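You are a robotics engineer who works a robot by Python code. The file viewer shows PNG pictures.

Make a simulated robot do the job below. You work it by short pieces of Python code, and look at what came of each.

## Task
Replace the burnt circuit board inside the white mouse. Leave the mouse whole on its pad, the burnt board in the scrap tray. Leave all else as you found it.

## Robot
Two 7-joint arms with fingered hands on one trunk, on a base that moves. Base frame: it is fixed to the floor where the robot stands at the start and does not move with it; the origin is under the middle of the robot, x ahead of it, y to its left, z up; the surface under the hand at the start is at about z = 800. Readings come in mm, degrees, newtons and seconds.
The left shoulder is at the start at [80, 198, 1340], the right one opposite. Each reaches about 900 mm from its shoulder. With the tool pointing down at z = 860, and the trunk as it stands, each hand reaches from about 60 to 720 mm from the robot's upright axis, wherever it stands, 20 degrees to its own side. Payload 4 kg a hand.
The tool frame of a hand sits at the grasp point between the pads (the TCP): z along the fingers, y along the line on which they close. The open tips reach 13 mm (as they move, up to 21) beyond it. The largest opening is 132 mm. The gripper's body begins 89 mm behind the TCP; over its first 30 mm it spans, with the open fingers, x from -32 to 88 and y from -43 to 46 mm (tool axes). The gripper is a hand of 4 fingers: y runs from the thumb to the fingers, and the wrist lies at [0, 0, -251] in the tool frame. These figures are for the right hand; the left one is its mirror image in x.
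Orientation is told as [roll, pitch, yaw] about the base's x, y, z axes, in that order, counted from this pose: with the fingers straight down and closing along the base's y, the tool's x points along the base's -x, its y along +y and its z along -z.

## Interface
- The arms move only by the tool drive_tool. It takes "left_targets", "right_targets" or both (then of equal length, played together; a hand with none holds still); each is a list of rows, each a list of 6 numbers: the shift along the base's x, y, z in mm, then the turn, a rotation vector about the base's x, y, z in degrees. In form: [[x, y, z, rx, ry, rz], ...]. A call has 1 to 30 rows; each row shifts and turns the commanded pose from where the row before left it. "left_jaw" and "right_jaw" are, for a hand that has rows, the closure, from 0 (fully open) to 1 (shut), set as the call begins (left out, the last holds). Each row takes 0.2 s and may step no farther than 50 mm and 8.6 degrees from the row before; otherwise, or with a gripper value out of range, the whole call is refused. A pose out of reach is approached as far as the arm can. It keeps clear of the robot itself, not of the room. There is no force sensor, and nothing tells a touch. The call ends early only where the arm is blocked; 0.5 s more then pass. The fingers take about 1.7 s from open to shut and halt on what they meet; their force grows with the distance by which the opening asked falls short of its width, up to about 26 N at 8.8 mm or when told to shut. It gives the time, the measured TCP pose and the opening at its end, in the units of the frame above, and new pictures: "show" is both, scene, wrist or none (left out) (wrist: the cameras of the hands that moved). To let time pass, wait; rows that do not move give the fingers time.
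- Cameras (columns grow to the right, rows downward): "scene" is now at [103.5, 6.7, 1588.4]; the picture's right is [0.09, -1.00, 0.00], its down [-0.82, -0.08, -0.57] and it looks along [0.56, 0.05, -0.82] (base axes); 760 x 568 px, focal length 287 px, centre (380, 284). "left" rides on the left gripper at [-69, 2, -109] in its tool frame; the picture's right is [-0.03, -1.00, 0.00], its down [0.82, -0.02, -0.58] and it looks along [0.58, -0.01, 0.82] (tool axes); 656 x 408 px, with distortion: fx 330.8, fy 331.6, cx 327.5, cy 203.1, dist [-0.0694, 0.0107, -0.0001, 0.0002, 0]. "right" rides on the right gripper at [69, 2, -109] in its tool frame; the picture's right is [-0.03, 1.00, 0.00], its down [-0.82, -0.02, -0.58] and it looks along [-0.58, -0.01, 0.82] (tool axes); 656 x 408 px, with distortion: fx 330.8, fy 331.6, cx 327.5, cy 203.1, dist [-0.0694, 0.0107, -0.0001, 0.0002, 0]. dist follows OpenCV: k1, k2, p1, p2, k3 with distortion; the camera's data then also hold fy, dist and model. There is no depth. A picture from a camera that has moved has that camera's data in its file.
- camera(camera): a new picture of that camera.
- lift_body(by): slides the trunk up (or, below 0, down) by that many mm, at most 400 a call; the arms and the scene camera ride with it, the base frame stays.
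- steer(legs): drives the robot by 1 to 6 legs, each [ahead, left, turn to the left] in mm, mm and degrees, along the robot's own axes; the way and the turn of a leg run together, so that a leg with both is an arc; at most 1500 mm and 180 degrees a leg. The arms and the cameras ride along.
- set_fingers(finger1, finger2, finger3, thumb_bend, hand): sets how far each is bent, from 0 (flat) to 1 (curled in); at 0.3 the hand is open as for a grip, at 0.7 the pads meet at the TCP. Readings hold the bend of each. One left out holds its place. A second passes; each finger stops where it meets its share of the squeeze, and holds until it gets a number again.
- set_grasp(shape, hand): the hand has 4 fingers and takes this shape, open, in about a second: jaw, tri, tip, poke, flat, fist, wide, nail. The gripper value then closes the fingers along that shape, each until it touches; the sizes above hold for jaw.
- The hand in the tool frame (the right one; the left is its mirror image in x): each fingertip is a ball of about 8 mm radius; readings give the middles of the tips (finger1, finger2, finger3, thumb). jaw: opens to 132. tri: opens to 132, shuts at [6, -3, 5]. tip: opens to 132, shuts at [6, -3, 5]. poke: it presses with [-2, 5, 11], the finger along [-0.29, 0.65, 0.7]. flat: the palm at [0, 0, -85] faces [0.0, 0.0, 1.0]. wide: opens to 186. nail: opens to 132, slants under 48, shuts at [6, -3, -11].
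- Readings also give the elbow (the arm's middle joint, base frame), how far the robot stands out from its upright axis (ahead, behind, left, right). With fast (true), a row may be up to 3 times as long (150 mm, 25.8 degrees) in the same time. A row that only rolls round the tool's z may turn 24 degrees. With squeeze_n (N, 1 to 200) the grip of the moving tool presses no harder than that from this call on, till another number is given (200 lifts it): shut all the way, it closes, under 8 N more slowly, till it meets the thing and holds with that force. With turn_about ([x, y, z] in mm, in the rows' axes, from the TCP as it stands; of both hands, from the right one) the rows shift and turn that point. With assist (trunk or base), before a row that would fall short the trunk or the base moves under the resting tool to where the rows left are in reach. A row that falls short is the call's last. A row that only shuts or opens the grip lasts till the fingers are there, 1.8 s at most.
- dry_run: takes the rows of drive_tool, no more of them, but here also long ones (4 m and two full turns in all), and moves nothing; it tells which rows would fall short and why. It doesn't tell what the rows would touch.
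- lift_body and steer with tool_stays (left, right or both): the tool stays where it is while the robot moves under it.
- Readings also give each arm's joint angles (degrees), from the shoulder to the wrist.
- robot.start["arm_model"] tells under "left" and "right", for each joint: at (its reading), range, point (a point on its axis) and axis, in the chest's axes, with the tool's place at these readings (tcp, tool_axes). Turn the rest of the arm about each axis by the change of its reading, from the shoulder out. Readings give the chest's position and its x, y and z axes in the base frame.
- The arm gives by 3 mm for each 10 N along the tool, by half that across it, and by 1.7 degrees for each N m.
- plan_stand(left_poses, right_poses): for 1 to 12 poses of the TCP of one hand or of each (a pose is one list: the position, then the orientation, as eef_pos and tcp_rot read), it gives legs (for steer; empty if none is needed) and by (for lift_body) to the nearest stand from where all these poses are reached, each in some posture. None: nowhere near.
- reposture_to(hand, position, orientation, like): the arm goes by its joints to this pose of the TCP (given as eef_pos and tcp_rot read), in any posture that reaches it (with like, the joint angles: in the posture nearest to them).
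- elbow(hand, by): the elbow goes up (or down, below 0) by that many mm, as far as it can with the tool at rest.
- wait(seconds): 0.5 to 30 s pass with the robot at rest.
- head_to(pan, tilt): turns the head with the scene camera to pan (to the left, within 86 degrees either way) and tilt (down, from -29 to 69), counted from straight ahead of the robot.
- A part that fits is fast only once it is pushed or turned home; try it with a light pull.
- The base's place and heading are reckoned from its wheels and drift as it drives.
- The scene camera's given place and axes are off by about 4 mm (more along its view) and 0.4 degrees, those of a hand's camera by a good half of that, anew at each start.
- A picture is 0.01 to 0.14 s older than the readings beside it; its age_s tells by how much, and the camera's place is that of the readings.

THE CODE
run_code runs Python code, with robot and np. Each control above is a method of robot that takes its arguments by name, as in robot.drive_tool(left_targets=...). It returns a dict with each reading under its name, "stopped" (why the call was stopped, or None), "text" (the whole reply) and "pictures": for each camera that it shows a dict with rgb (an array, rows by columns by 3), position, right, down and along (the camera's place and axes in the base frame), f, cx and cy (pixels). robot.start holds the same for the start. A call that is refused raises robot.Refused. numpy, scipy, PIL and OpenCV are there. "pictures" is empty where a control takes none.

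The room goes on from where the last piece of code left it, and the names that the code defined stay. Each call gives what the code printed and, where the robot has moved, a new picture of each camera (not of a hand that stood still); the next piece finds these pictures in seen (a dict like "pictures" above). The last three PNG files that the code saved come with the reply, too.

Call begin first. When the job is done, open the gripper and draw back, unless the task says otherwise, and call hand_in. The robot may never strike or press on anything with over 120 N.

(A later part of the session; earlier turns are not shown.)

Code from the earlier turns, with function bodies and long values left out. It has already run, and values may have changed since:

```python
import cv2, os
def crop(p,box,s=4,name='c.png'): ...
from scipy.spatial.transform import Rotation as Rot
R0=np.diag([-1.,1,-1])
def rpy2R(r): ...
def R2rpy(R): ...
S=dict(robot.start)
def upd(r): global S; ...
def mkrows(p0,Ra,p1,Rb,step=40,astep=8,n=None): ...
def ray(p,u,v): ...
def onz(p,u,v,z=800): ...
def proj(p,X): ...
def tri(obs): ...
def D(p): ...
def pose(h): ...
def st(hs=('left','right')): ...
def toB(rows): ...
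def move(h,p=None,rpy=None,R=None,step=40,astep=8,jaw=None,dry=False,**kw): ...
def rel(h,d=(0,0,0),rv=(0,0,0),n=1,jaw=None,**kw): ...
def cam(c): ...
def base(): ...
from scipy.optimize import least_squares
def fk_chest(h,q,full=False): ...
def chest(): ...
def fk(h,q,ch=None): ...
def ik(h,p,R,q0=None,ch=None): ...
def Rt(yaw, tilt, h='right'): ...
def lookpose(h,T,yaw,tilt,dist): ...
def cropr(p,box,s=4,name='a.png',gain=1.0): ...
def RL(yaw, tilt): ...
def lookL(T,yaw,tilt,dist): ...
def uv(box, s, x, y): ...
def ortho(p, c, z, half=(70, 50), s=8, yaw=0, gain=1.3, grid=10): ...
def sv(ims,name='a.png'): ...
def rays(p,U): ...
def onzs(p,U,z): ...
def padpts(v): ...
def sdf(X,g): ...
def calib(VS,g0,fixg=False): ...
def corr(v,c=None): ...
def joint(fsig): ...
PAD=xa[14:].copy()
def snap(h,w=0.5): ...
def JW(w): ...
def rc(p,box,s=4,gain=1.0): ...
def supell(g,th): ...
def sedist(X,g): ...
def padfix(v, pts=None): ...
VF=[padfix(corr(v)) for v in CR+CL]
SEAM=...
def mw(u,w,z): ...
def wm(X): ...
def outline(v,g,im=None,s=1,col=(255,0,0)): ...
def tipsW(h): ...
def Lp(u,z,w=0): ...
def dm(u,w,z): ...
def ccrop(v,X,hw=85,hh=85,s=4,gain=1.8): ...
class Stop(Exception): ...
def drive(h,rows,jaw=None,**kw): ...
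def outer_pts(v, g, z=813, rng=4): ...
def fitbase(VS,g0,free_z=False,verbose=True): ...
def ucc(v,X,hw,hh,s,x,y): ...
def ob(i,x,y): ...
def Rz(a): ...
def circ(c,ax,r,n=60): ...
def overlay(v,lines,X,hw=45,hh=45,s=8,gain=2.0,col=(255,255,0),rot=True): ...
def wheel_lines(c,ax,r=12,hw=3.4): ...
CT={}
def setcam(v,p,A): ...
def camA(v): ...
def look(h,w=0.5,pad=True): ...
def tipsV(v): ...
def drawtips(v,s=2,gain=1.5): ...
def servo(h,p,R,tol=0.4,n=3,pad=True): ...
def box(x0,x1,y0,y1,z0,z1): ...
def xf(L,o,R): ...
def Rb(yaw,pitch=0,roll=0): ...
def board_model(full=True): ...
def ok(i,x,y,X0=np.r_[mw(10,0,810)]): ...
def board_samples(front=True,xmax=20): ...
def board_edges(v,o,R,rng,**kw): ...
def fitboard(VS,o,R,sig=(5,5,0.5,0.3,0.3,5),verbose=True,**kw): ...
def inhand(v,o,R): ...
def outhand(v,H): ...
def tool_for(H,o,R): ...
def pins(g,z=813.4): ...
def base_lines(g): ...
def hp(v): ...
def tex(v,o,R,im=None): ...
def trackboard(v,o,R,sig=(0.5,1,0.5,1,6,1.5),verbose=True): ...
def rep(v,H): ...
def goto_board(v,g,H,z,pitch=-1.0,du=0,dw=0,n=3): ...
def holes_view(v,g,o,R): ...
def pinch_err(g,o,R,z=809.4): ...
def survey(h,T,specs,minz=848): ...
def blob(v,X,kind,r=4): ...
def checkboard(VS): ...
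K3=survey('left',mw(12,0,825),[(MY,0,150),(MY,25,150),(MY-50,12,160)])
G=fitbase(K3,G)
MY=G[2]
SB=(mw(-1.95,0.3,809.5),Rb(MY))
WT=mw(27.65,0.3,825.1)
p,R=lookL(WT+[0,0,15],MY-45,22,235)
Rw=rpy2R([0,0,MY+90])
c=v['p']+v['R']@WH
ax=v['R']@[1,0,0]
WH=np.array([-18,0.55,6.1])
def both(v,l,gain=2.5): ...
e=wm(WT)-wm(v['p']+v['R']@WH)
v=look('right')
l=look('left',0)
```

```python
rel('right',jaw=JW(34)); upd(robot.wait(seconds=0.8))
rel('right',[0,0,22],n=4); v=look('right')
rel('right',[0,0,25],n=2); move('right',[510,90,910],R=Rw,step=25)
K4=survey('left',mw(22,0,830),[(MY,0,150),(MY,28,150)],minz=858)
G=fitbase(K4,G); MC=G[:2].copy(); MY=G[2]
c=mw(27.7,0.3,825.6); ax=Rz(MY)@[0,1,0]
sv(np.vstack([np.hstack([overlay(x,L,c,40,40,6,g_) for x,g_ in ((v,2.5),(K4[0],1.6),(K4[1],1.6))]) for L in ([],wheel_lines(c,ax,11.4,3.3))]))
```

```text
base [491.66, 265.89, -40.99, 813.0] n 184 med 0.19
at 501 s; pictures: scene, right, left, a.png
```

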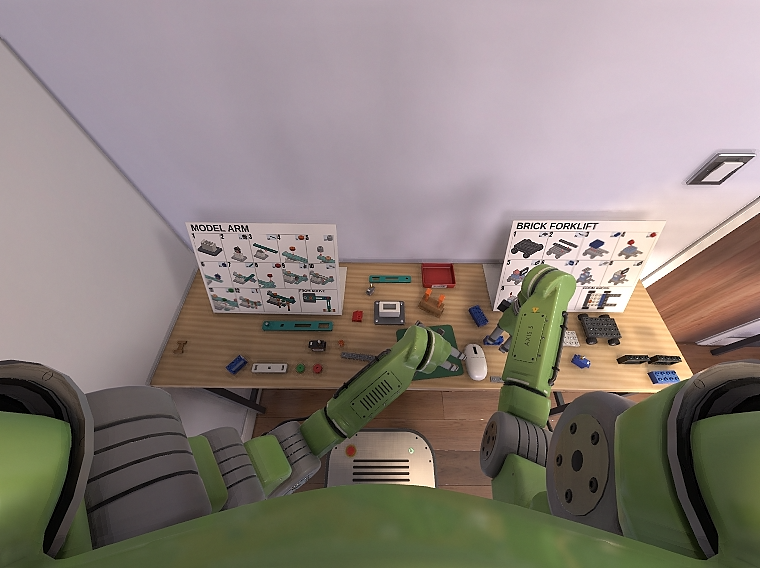

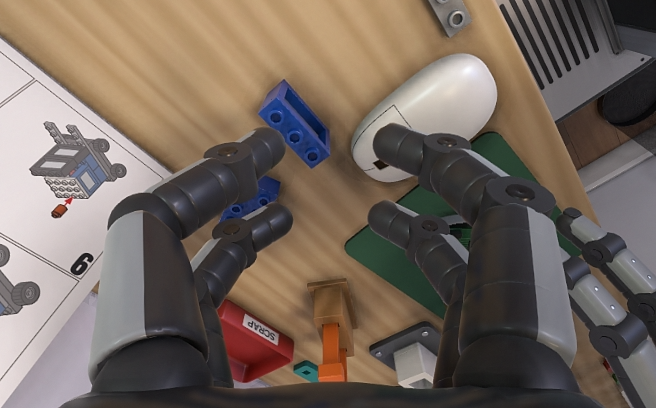

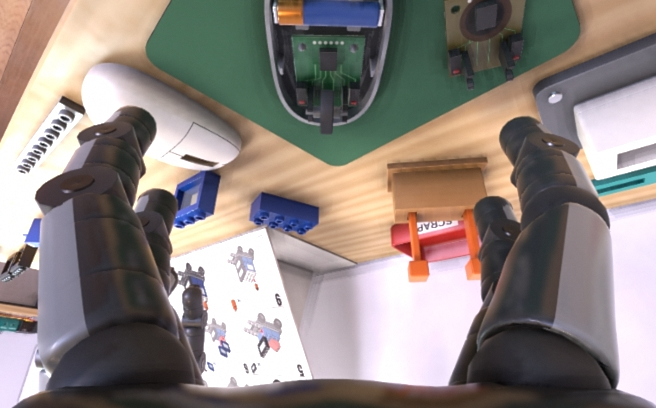

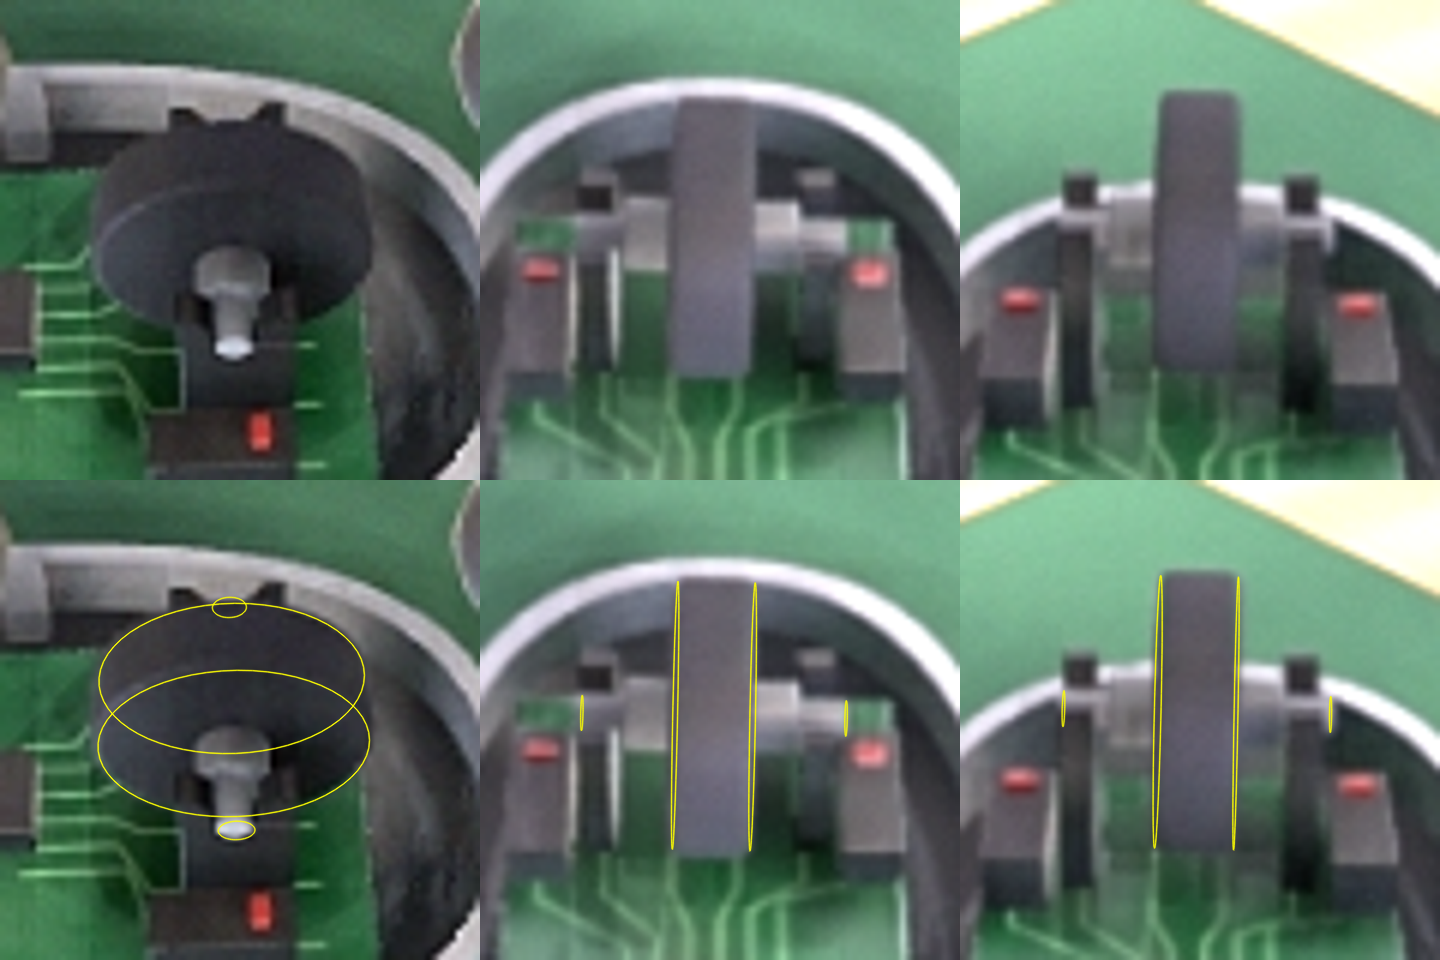

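```python
def gw(g,X): return np.r_[g[:2],0]+np.array(X,float)@Rz(g[2]).T
def subcorner(v,X,win=3,up=4):
    u,w=proj(v,X)[0]; x0,y0=int(u)-12,int(w)-12
    pch=cv2.resize(v['rgb'][y0:y0+25,x0:x0+25].astype(np.float32).mean(2),None,fx=up,fy=up,interpolation=cv2.INTER_CUBIC)
    c=np.array([[[(u-x0+0.5)*up-0.5,(w-y0+0.5)*up-0.5]]],np.float32)
    c=cv2.cornerSubPix(pch,c,(win*up,win*up),(-1,-1),(3,50,0.001))[0,0]
    return v,(c[0]+0.5)/up-0.5+x0,(c[1]+0.5)/up-0.5+y0
SF={'T':(4.9,0,839.6),'RL':(14.6,4.3,838.4),'RR':(14.6,-4.3,838.4),'FL':(39.5,4.3,833.0),'FR':(39.5,-4.3,833.0)}
use=[VF[i] for i in (1,2,3,4,6,7,9,10)]
for k,X in list(SF.items()):
    Xw=gw(SEAM,X)
    for it in range(2):
        obs=[subcorner(v,Xw) for v in use]; Xw,res=tri(obs)
        keep=[o for o,r in zip(obs,res) if np.abs(r).max()<1.2]
        if len(keep)>=4: Xw,res=tri(keep)
    Xm=Rz(SEAM[2]).T@(Xw-np.r_[SEAM[:2],0]); print(k,np.round(Xm,2).tolist(),len(keep),np.abs(res).max()); SF[k]=Xm-[0,0,813]
move('left',[455,420,915],R=RL(-45,20),step=25,astep=6)
rel('right',jaw=JW(74))
move('right',[505,120,890],[0,0,120],step=20); move('right',[500,141,880],[0,0,180],step=20)
v=look('right'); st('right'); print(v['npad'])
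def shell_lines(o,R):
    g=np.array([0,0,0,53.6,29,2.78,0]); L=[supell(g,np.linspace(0,2*np.pi,120)),np.array([SF[k] for k in ('RL','RR','FR','FL','RL')]),np.array([SF['T'],(SF['RL']+SF['RR'])/2])]
    return xf(L,o,R)
SH=(np.array([471,141,800.2]),Rb(0))
sv(overlay(v,shell_lines(*SH),SH[0]+[0,0,15],70,100,5,1.4))
```

```text
T [5.13, 0.03, 838.53] 8 0.4
RL [15.17, 4.31, 836.84] 8 0.7
RR [15.09, -4.34, 837.15] 8 0.4
FL [40.85, 4.11, 830.51] 8 0.5
FR [40.65, -4.37, 830.93] 8 0.3
right [499.2 140.3 879.6] [ -0.1   0.  179.7] w 73.3 j [15.3, -41.9, 74.7, 60.6, 142.2, 114.4, -143.2]
32
at 509 s; pictures: scene, right, left, a.png
```

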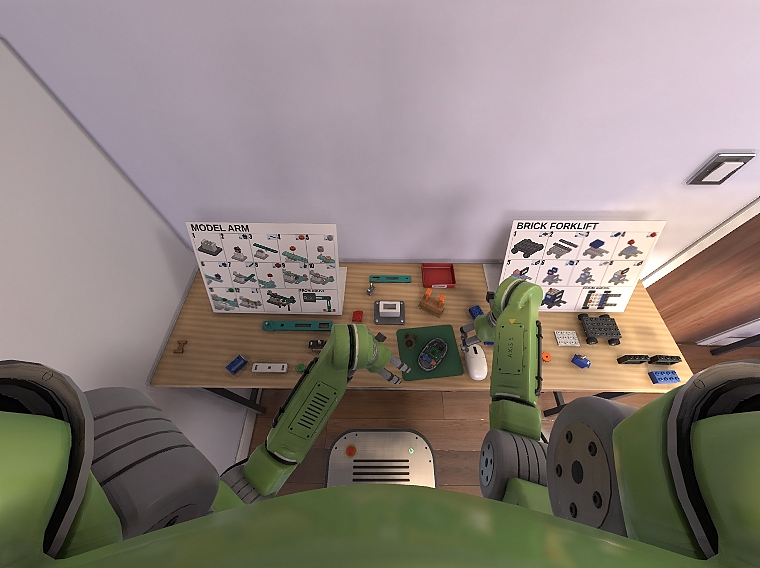

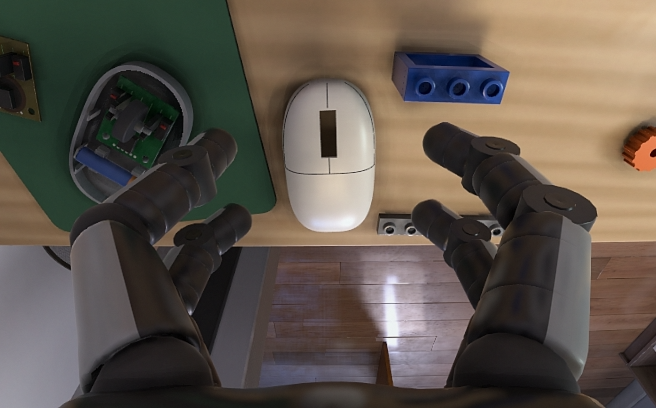

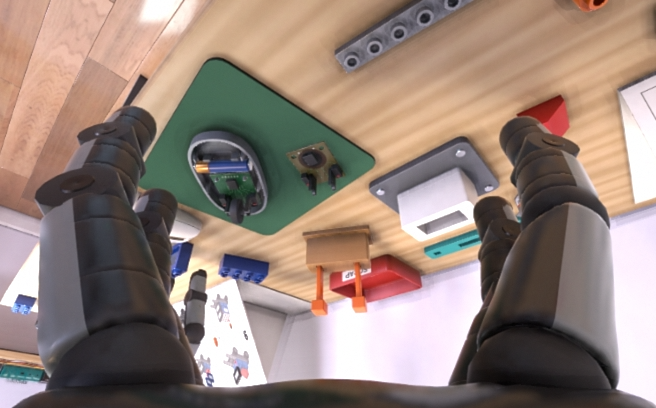

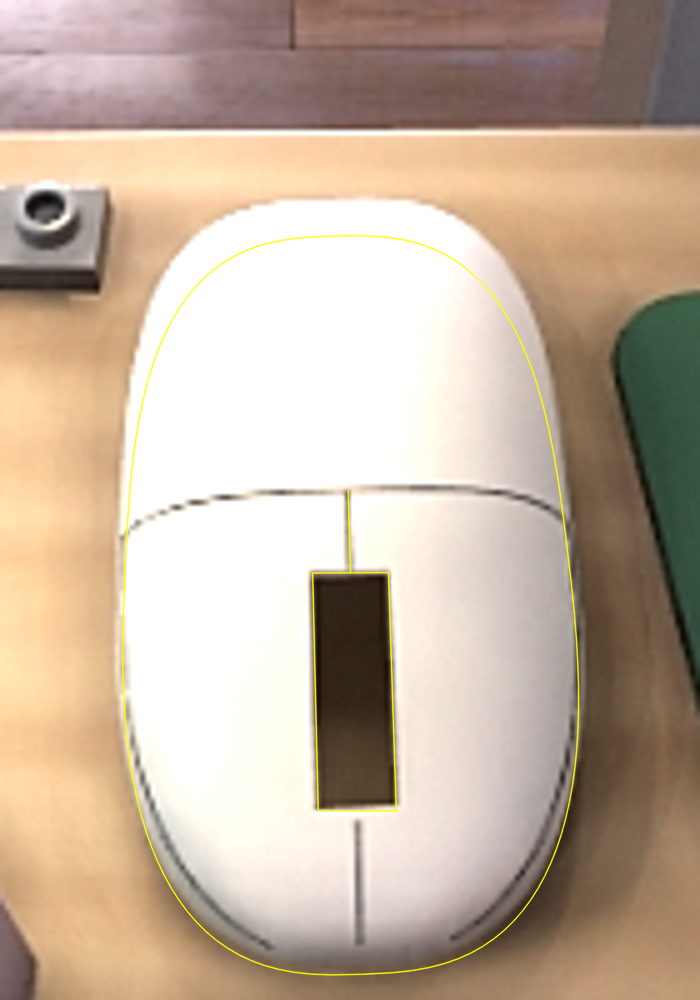

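```python
def fitshell(v,o,R,sig=(3,3,0.05,0.05,0.05,3),verbose=True):
    sig=np.array(sig,float); x=np.zeros(6); Xs=np.array([SF[k] for k in SF])
    def T(x): return o+x[:3],R@Rot.from_rotvec(x[3:],degrees=True).as_matrix()
    for it in range(2):
        oo,RR=T(x); U=np.array([subcorner(v,oo+RR@X)[1:] for X in Xs])
        s=least_squares(lambda x:np.r_[(proj(v,T(x)[0]+Xs@T(x)[1].T)-U).ravel()/0.4,x/sig],x,loss='soft_l1'); x=s.x
    oo,RR=T(x)
    if verbose: print('shell',np.round(oo,2).tolist(),np.round(Rot.from_matrix(RR).as_euler('xyz',degrees=True),2).tolist(),'maxres',round(0.4*np.abs(s.fun[:-6]).max(),2))
    return oo,RR
SH=fitshell(v,*SH)
Rsh=rpy2R([0,0,180]); Psh=np.array([476,140.8,816.4])
rel('right',jaw=JW(62),squeeze_n=8)
move('right',Psh+[0,0,25],R=Rsh,step=15)
v=servo('right',Psh+[0,0,10],Rsh,n=2)
rel('right',[0,0,-10],n=4); v=look('right'); print(v['p']); SHa=fitshell(v,*SH)
rel('right',jaw=1,squeeze_n=8); upd(robot.wait(seconds=0.5)); rel('right',jaw=1,squeeze_n=14); v0=look('right'); print(S['right_fingertips'])
SHb=fitshell(v0,*SH); HS0=inhand(v0,*SHb)
rel('right',[0,0,12],n=4); v1=look('right'); SHc=fitshell(v1,*outhand(v1,HS0),sig=(1,1,1,1,1,1)); print(HS0[0],inhand(v1,*SHc)[0])
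sv([overlay(x,shell_lines(*outhand(x,HS0)),outhand(x,HS0)[0]+[0,0,15],90,125,4,1.2) for x in (v0,v1)])
```

```text
shell [470.89, 140.92, 800.2] [0.0, -0.0, -0.04] maxres 0.99
no pad OpenCV(4.12.0) /io/opencv/modules/calib3d/src/undistort.dispatch.cpp:347: error: (-215:Assertion failed) CV_IS_MAT(_src) && CV_IS_MAT(_dst) && (_src->rows == 1 || _src->cols == 1) && (_dst->rows == 1 || _dst->cols == 1) && _src->cols + _src->rows - 1 == _dst->rows + _dst->cols - 1 && (CV_MAT_TYPE(_src->type) == CV_32FC2 || CV_MAT_TYPE(_src->type) == CV_64FC2) && (CV_MAT_TYPE(_dst->type) == CV_32FC2 || CV_MAT_TYPE(_dst->type) == CV_64FC2) in function 'cvUndistortPointsInternal'

  err [-2.29, -0.9, -14.12] [-0.12, -0.11, -0.0] 0
no pad OpenCV(4.12.0) /io/opencv/modules/calib3d/src/undistort.dispatch.cpp:347: error: (-215:Assertion failed) CV_IS_MAT(_src) && CV_IS_MAT(_dst) && (_src->rows == 1 || _src->cols == 1) && (_dst->rows == 1 || _dst->cols == 1) && _src->cols + _src->rows - 1 == _dst->rows + _dst->cols - 1 && (CV_MAT_TYPE(_src->type) == CV_32FC2 || CV_MAT_TYPE(_src->type) == CV_64FC2) && (CV_MAT_TYPE(_dst->type) == CV_32FC2 || CV_MAT_TYPE(_dst->type) == CV_64FC2) in function 'cvUndistortPointsInternal'

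  err [0.84, 0.59, -0.63] [-0.14, -0.07, -0.12] 0
no pad OpenCV(4.12.0) /io/opencv/modules/calib3d/src/undistort.dispatch.cpp:347: error: (-215:Assertion failed) CV_IS_MAT(_src) && CV_IS_MAT(_dst) && (_src->rows == 1 || _src->cols == 1) && (_dst->rows == 1 || _dst->cols == 1) && _src->cols + _src->rows - 1 == _dst->rows + _dst->cols - 1 && (CV_MAT_TYPE(_src->type) == CV_32FC2 || CV_MAT_TYPE(_src->type) == CV_64FC2) && (CV_MAT_TYPE(_dst->type) == CV_32FC2 || CV_MAT_TYPE(_dst->type) == CV_64FC2) in function 'cvUndistortPointsInternal'

no pad OpenCV(4.12.0) /io/opencv/modules/calib3d/src/undistort.dispatch.cpp:347: error: (-215:Assertion failed) CV_IS_MAT(_src) && CV_IS_MAT(_dst) && (_src->rows == 1 || _src->cols == 1) && (_dst->rows == 1 || _dst->cols == 1) && _src->cols + _src->rows - 1 == _dst->rows + _dst->cols - 1 && (CV_MAT_TYPE(_src->type) == CV_32FC2 || CV_MAT_TYPE(_src->type) == CV_64FC2) && (CV_MAT_TYPE(_dst->type) == CV_32FC2 || CV_MAT_TYPE(_dst->type) == CV_64FC2) in function 'cvUndistortPointsInternal'

[475.4 140.3 816.5]
shell [470.92, 139.89, 800.2] [-0.0, -0.0, 0.07] maxres 2.31
no pad OpenCV(4.12.0) /io/opencv/modules/calib3d/src/undistort.dispatch.cpp:347: error: (-215:Assertion failed) CV_IS_MAT(_src) && CV_IS_MAT(_dst) && (_src->rows == 1 || _src->cols == 1) && (_dst->rows == 1 || _dst->cols == 1) && _src->cols + _src->rows - 1 == _dst->rows + _dst->cols - 1 && (CV_MAT_TYPE(_src->type) == CV_32FC2 || CV_MAT_TYPE(_src->type) == CV_64FC2) && (CV_MAT_TYPE(_dst->type) == CV_32FC2 || CV_MAT_TYPE(_dst->type) == CV_64FC2) in function 'cvUndistortPointsInternal'

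[[17.9, 31.8, 4.7], [-18.0, 32.9, 5.6], [-19.0, -32.6, 4.9], [17.6, -32.6, 5.2]]
shell [470.89, 140.92, 800.2] [0.0, -0.0, -0.04] maxres 0.0
no pad OpenCV(4.12.0) /io/opencv/modules/calib3d/src/undistort.dispatch.cpp:347: error: (-215:Assertion failed) CV_IS_MAT(_src) && CV_IS_MAT(_dst) && (_src->rows == 1 || _src->cols == 1) && (_dst->rows == 1 || _dst->cols == 1) && _src->cols + _src->rows - 1 == _dst->rows + _dst->cols - 1 && (CV_MAT_TYPE(_src->type) == CV_32FC2 || CV_MAT_TYPE(_src->type) == CV_64FC2) && (CV_MAT_TYPE(_dst->type) == CV_32FC2 || CV_MAT_TYPE(_dst->type) == CV_64FC2) in function 'cvUndistortPointsInternal'

shell [470.41, 142.06, 812.99] [-0.02, -0.01, -0.07] maxres 0.0
[-5.  -0.7 16.1] [-5.  -0.7 16.1]
at 520 s; pictures: scene, right, a.png
```

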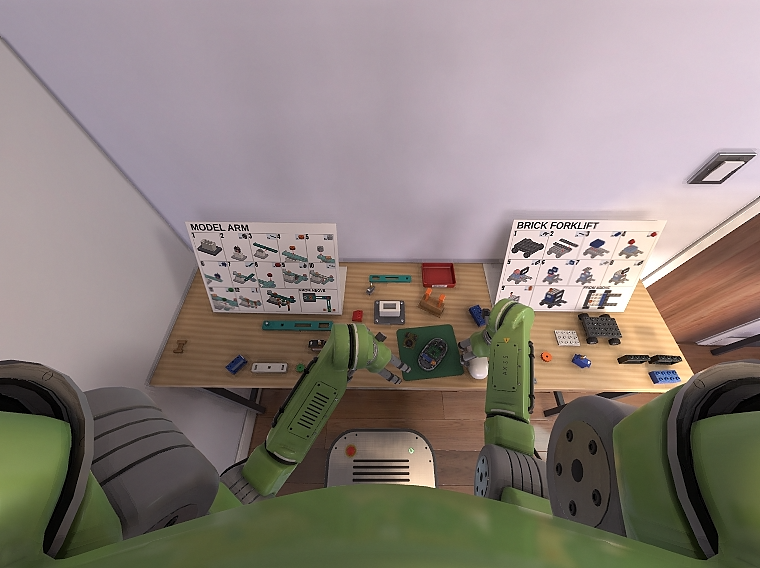

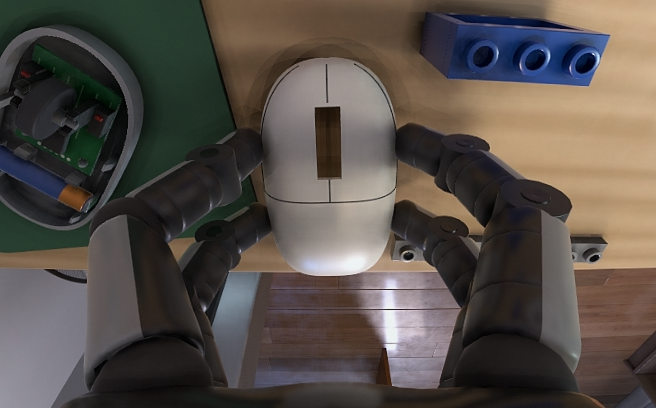

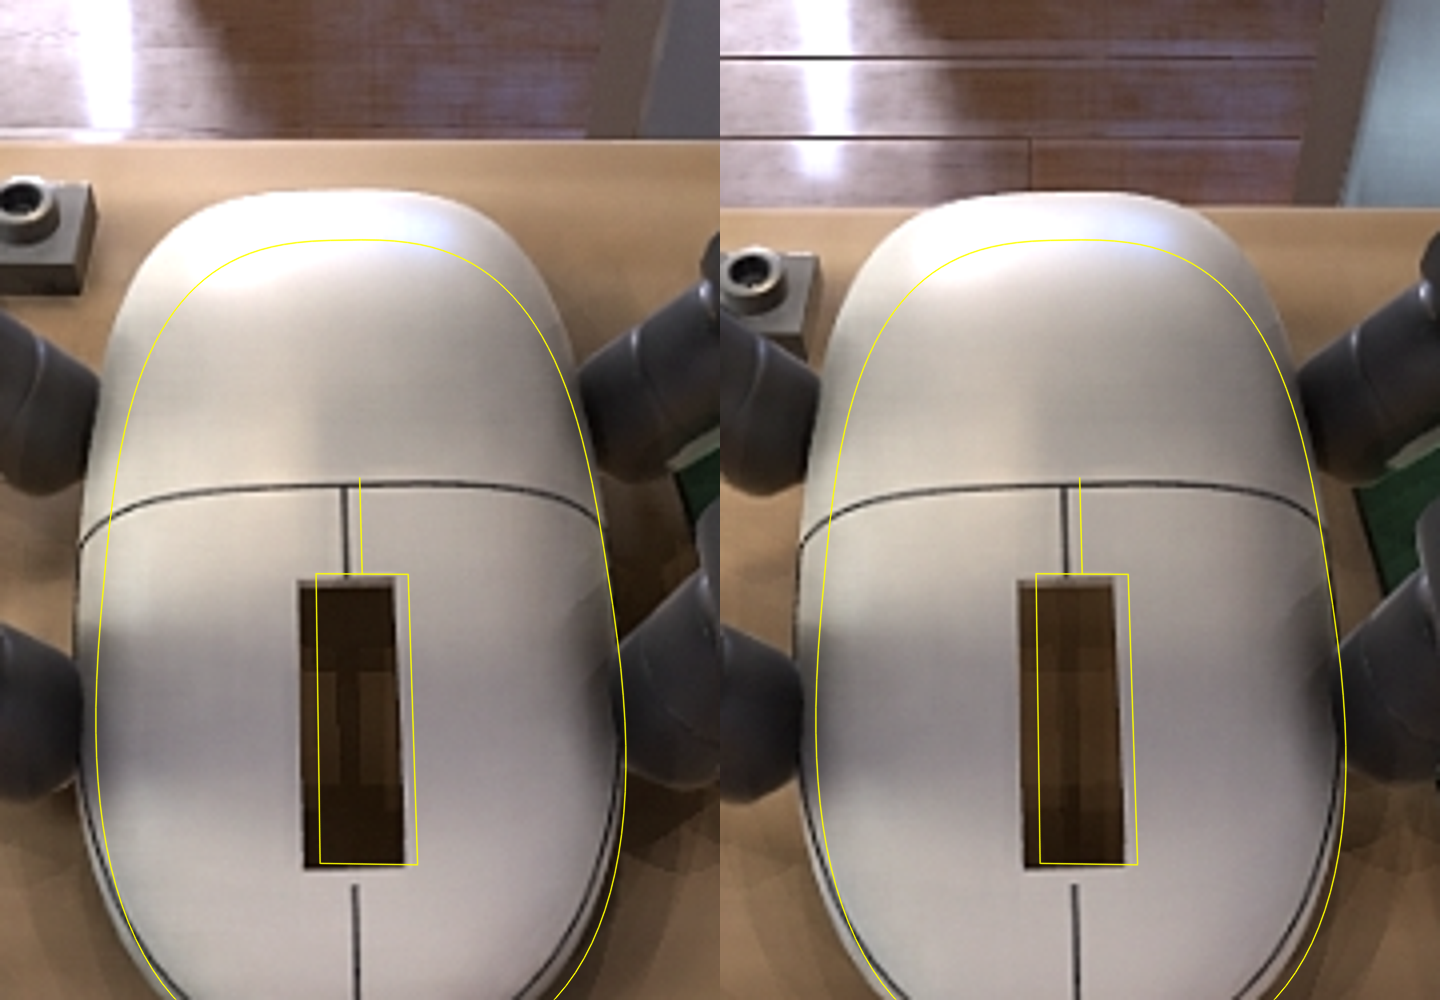

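```python
def look(h,w=0.5,pad=True):
    v=snap(h,w); t,Rc=CT[h]
    A=Rot.from_matrix([camA(v),v['tR']@Rc]).mean().as_matrix(); p=(v['position']+v['tp']+v['tR']@t)/2
    v=setcam(v,p,A); v['npad']=0
    if pad:
        e=padpts(v)
        if len(e)>15:
            e=e[np.abs(sdf(onzs(v,e,PAD[6]),PAD))<3]
            if len(e)>15:
                q=padfix(v,e); v=setcam(q,q['position'],camA(q)); v['npad']=len(e)
    return v
Xc=outhand(v1,HS0)[0]+[0,0,15]
clicks={'T':(344,486),'RR':(297,579),'RL':(395,576),'FR':(303,869),'FL':(405,868)}
U=np.array([ucc(v1,Xc,90,125,4,*clicks[k]) for k in SF]); Xs=np.array([SF[k] for k in SF]); o,R=outhand(v1,HS0)
def T(x): return o+x[:3],R@Rot.from_rotvec(x[3:],degrees=True).as_matrix()
s=least_squares(lambda x:np.r_[(proj(v1,T(x)[0]+Xs@T(x)[1].T)-U).ravel()/0.4,x/np.array([3,3,0.5,0.3,0.3,0.7])],np.zeros(6)); print(np.round(s.x,2).tolist(),np.round(s.fun[:-6]*0.4,1))
HS=inhand(v1,*T(s.x)); print(HS[0],R2rpy(Rsh@HS[1]@R0))
def Lpose(u,z,tilt=36): 
    R=RL(MY,tilt); return mw(u,0,z),R
rel('right',[0,0,50],n=3)
p,R=tool_for(HS,mw(0,0,850),Rb(MY)); print(p,ik('right',p,R))
move('right',[495,200,875],[0,0,160],step=15,astep=6)
move('right',p+[0,0,8],R=R,step=15,astep=6)
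p,R=Lpose(-62,852); print(ik('left',p,R))
move('left',p+dm(-20,0,25),R=R,step=20,astep=6); move('left',p,R=R,step=15)
v=look('right'); l=look('left',0); st(); print(v['npad'],l['npad'])
sv([overlay(v,shell_lines(*outhand(v,HS)),outhand(v,HS)[0]+[20,0,5],100,125,3.2,1.2),overlay(l,shell_lines(*outhand(v,HS))[:1]+base_lines(G)[:1],mw(-30,0,835),110,125,3.2,1.2)])
```

```text
[0.45, -1.54, -0.26, 0.07, -0.13, 0.43] [ 0.1  1.   0.7 -0.7 -0.8  0.1  0.5 -0.4 -0.5  0.1]
[-4.6  0.8 16.4] [-0.1 -0.2  0.3]
STOPPED: stopped in row 2 (right hand): the arm was blocked (arm near the robot's body); the commanded pose is now the measured one
right [475.1 141.  829.7] [ -0.2  -0.1 180. ] w 50.4 j [16.5, -41.3, 64.5, 64.8, 146.1, 106.8, -140.9]
Traceback (most recent call last):
  File "code84", line 21, in <module>
    rel('right',[0,0,50],n=3)
    ~~~^^^^^^^^^^^^^^^^^^^^^^
  File "code5", line 37, in rel
    return drive(h,[np.r_[np.array(d,float)/n,np.array(rv,float)/n]]*n,jaw,**kw)
  File "code48", line 11, in drive
    st(h); raise Stop(str(r.get('stopped'))+str(bad))
           ^^^^^^^^^^^^^^^^^^^^^^^^^^^^^^^^^^^^^^^^^^
Stop: stopped in row 2 (right hand): the arm was blocked (arm near the robot's body); the commanded pose is now the measured one[]
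at 521 s; pictures: scene
```

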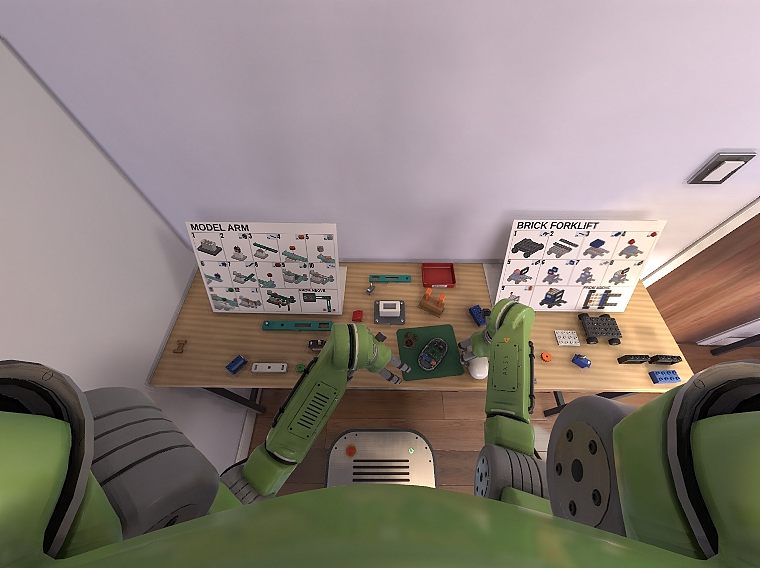

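```python
print(S['right_elbow']); r=upd(robot.elbow(hand='right',by=-30)); st('right'); print(S['right_elbow'])
rel('right',[8,0,50],n=5); st('right')
p,R=tool_for(HS,mw(0,0,850),Rb(MY)); print(p,ik('right',p,R))
move('right',[500,200,878],[0,0,160],step=15,astep=6); st('right')
move('right',p+[0,0,8],R=R,step=15,astep=6)
p,R=Lpose(-62,852); print(ik('left',p,R))
move('left',p+dm(-20,0,25),R=R,step=20,astep=6); move('left',p,R=R,step=15)
v=look('right'); l=look('left',0); st(); print(v['npad'],l['npad'])
sv([overlay(v,shell_lines(*outhand(v,HS)),outhand(v,HS)[0]+[20,0,5],100,125,3.2,1.2),overlay(l,shell_lines(*outhand(v,HS))[:1]+base_lines(G)[:1],mw(-30,0,835),110,125,3.2,1.2)])
```

```text
[260.7, 135.0, 1130.9]
right [475.2 141.4 829.4] [  -0.2   -0.1 -179.9] w 50.4 j [16.4, -35.4, 52.2, 76.2, 142.5, 113.9, -144.4]
[260.4, 136.9, 1100.3]
right [483.8 142.6 878. ] [ -0.2   0.  180. ] w 50.4 j [15.9, -37.5, 59.1, 77.3, 137.7, 122.5, -148.8]
[495.7 263.4 866.4] (array([ -7.3, -31.9,  49.1,  82. , 137.4, 123.3, -84.7]), np.float64(0.0003647174851928639))
right [500.6 200.1 879.4] [ -0.1   0.  160.1] w 50.4 j [4.5, -34.3, 54.9, 79.6, 136.3, 124.7, -118.7]
(array([-57.9, -20.7,  11.5, 103.6, 148.8,  70.7,  90.6]), np.float64(0.0004757818179776673))
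left [445.3 307.9 853.3] [ -0.   35.9 139. ] w 131.7 j [-57.8, -20.1, 10.0, 105.0, 148.7, 71.4, 90.0]
right [494.  262.7 874. ] [  0.1  -0.2 138.8] w 50.7 j [-7.3, -32.3, 49.8, 83.1, 135.8, 125.8, -86.3]
78 38
at 529 s; pictures: scene, right, left, a.png
```

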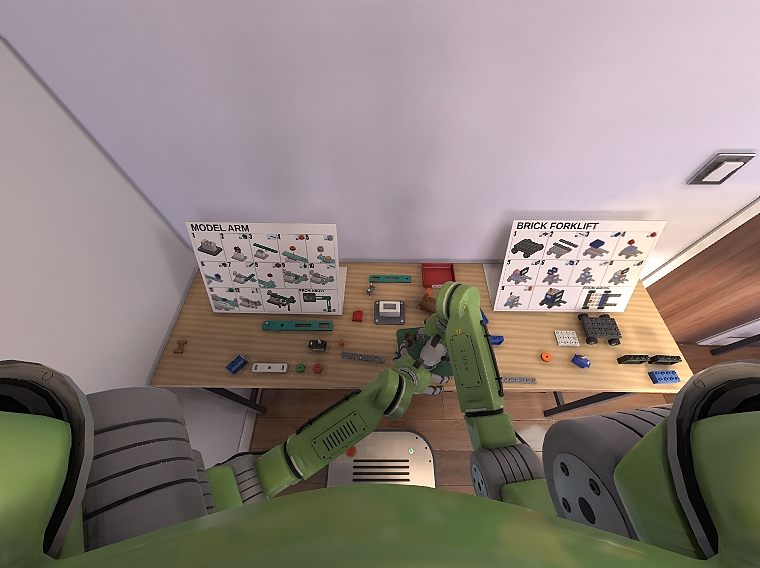

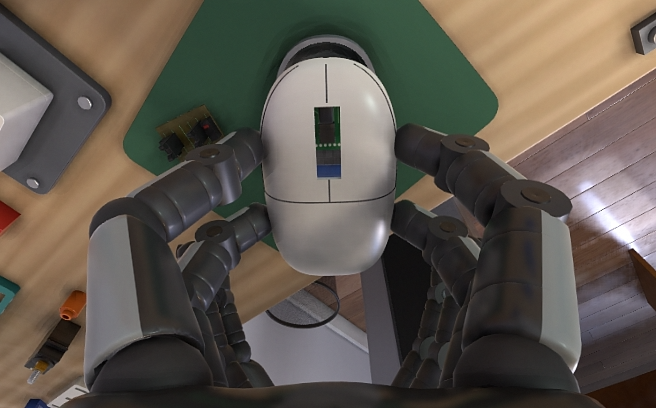

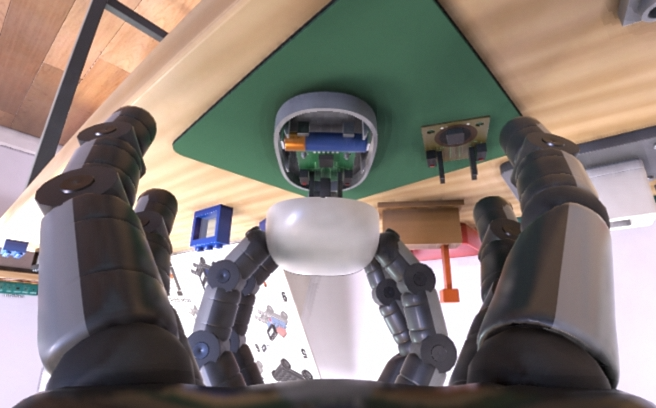

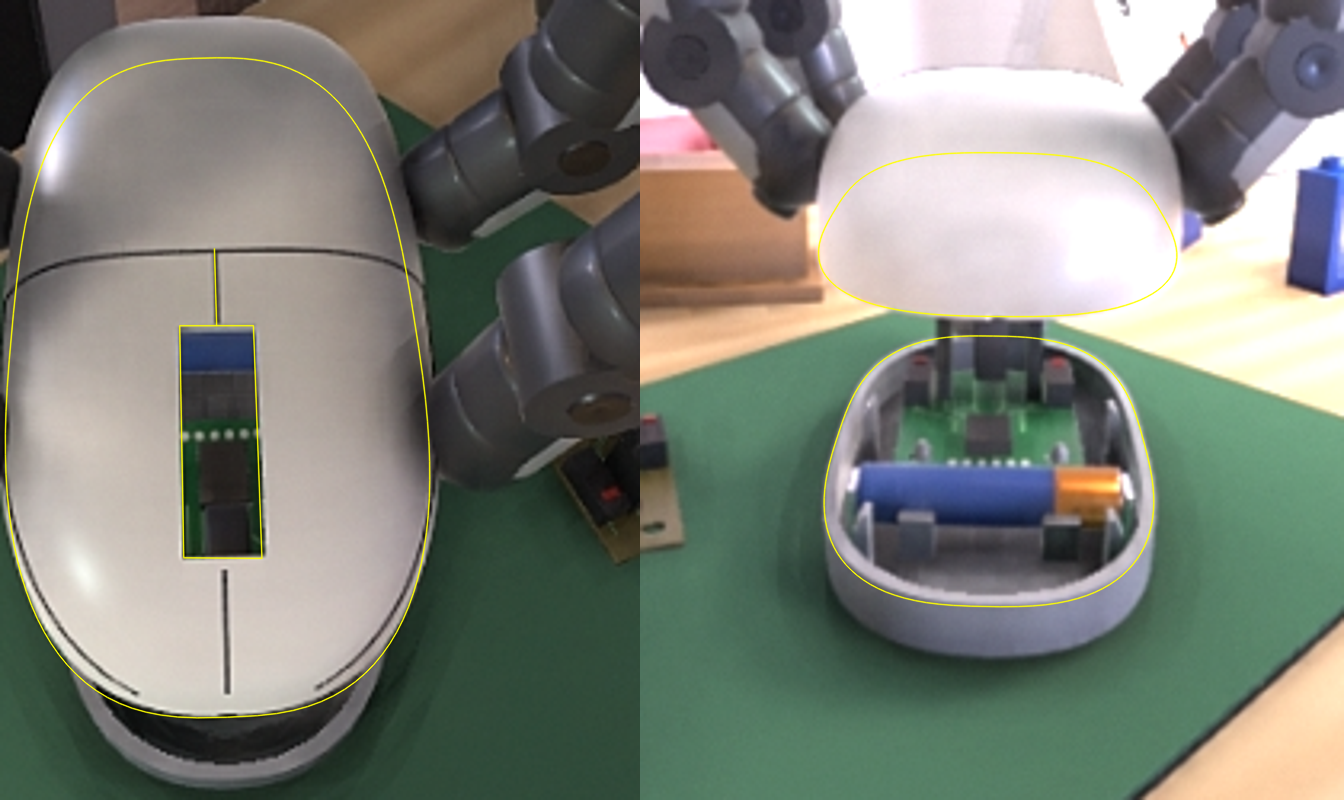

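```python
def shellviews(v,l,name='a.png',lines=True):
    o,R=outhand(v,HS); print('shell',np.round(wm(o),2).tolist(),np.round(Rot.from_matrix(Rb(MY).T@R).as_euler('xyz',degrees=True),2).tolist())
    a=overlay(v,(shell_lines(o,R)+base_lines(G)[:1]+wheel_lines(mw(27.7,0.3,825.6),Rz(MY)@[0,1,0],11.4,3.3)[:2]) if lines else [],o+R@[28,0,10],85,85,4,1.6)
    b=overlay(l,(shell_lines(o,R)[:1]+base_lines(G)[:1]) if lines else [],mw(-40,0,822),75,68,5,1.2)
    sv([a,b],name)
p,R=tool_for(HS,mw(0,0,838),Rb(MY)); v=servo('right',p,R,n=2)
p,R=tool_for(HS,mw(0,0,822),Rb(MY)); rel('right',[0,0,-15],n=5); v=servo('right',p,R,tol=0.3,n=3)
l=look('left',0); shellviews(v,l); shellviews(v,l,'b.png',False)
```

```text
err [0.48, 0.61, -19.05] [0.15, -0.11, -0.13] 78
  err [-0.65, 0.03, 0.4] [0.13, -0.07, -0.12] 85
  err [0.27, -0.98, -1.64] [0.1, -0.14, 0.37] 90
  err [0.48, 0.63, 0.17] [-0.37, 0.3, -0.14] 90
  err [-0.18, 0.12, -0.33] [0.07, -0.29, -0.15] 90
shell [-0.11, 0.61, 821.87] [0.08, -0.31, -0.38]
shell [-0.11, 0.61, 821.87] [0.08, -0.31, -0.38]
at 536 s; pictures: scene, right, a.png, b.png
```

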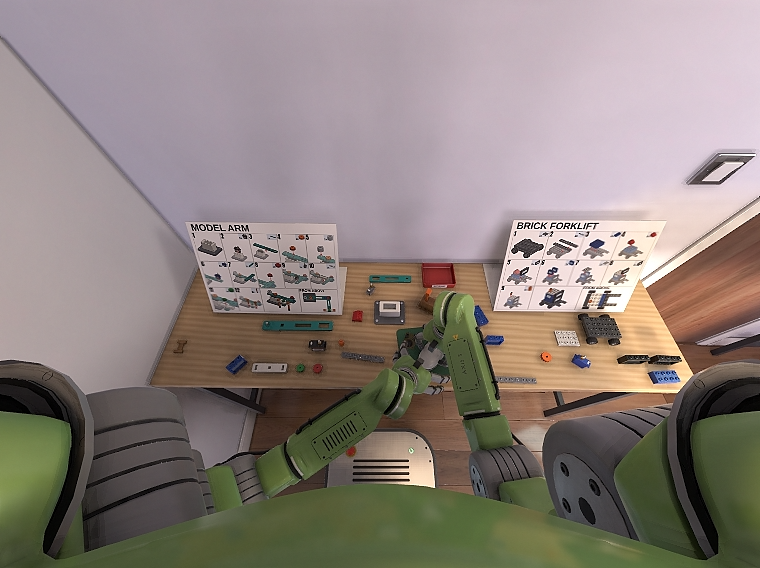

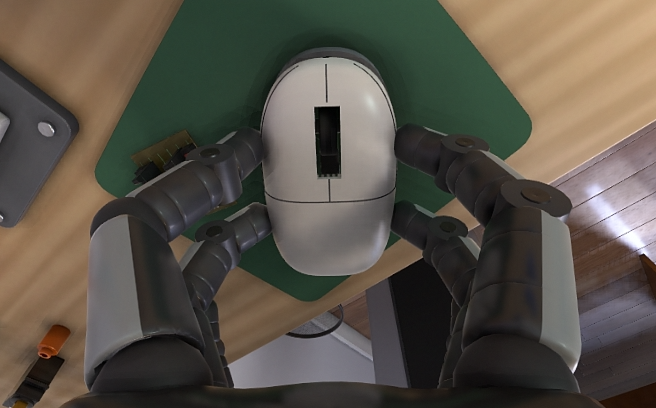

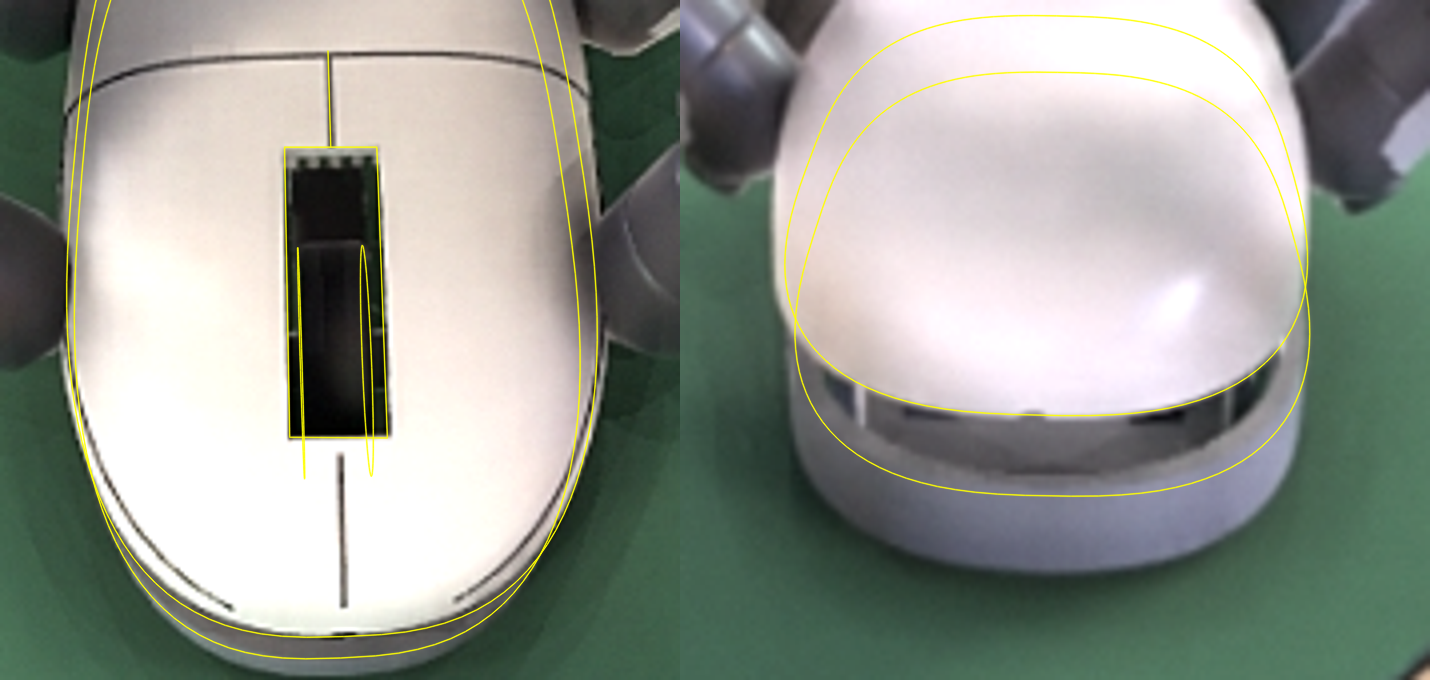

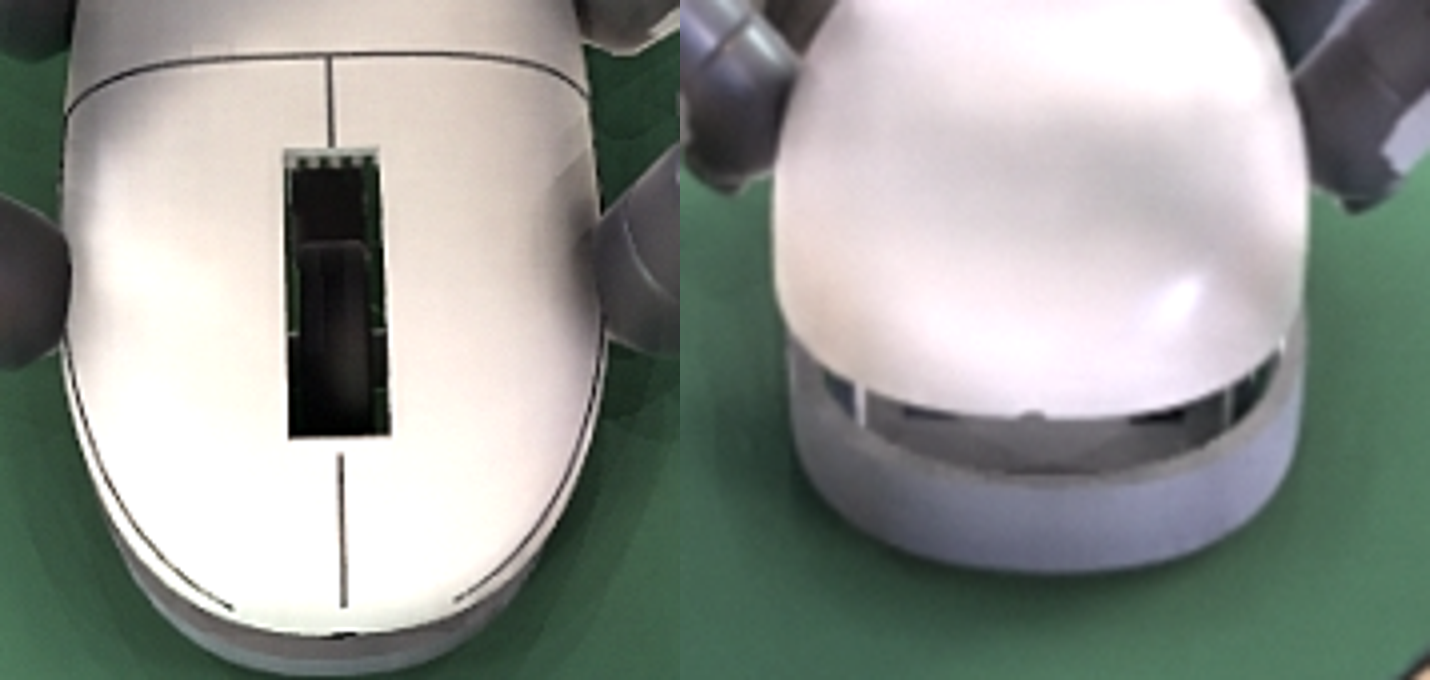

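```python
rel('right',dm(0,-0.6,-1),[0,0,0.4],n=2)
rel('right',dm(0,0,-3.2),n=3); v=look('right'); l=look('left',0); shellviews(v,l,'a.png',False)
o,R=outhand(v,HS); e=wm(o)
rel('right',dm(-0.6*e[0],-0.6*e[1],-2.7),n=3); v=look('right'); l=look('left',0); shellviews(v,l,'b.png',False)
```

```text
shell [-0.58, -0.24, 817.98] [0.03, -0.23, 0.14]
shell [0.24, 1.02, 815.5] [0.01, -0.26, 0.13]
at 539 s; pictures: scene, right, a.png, b.png
```

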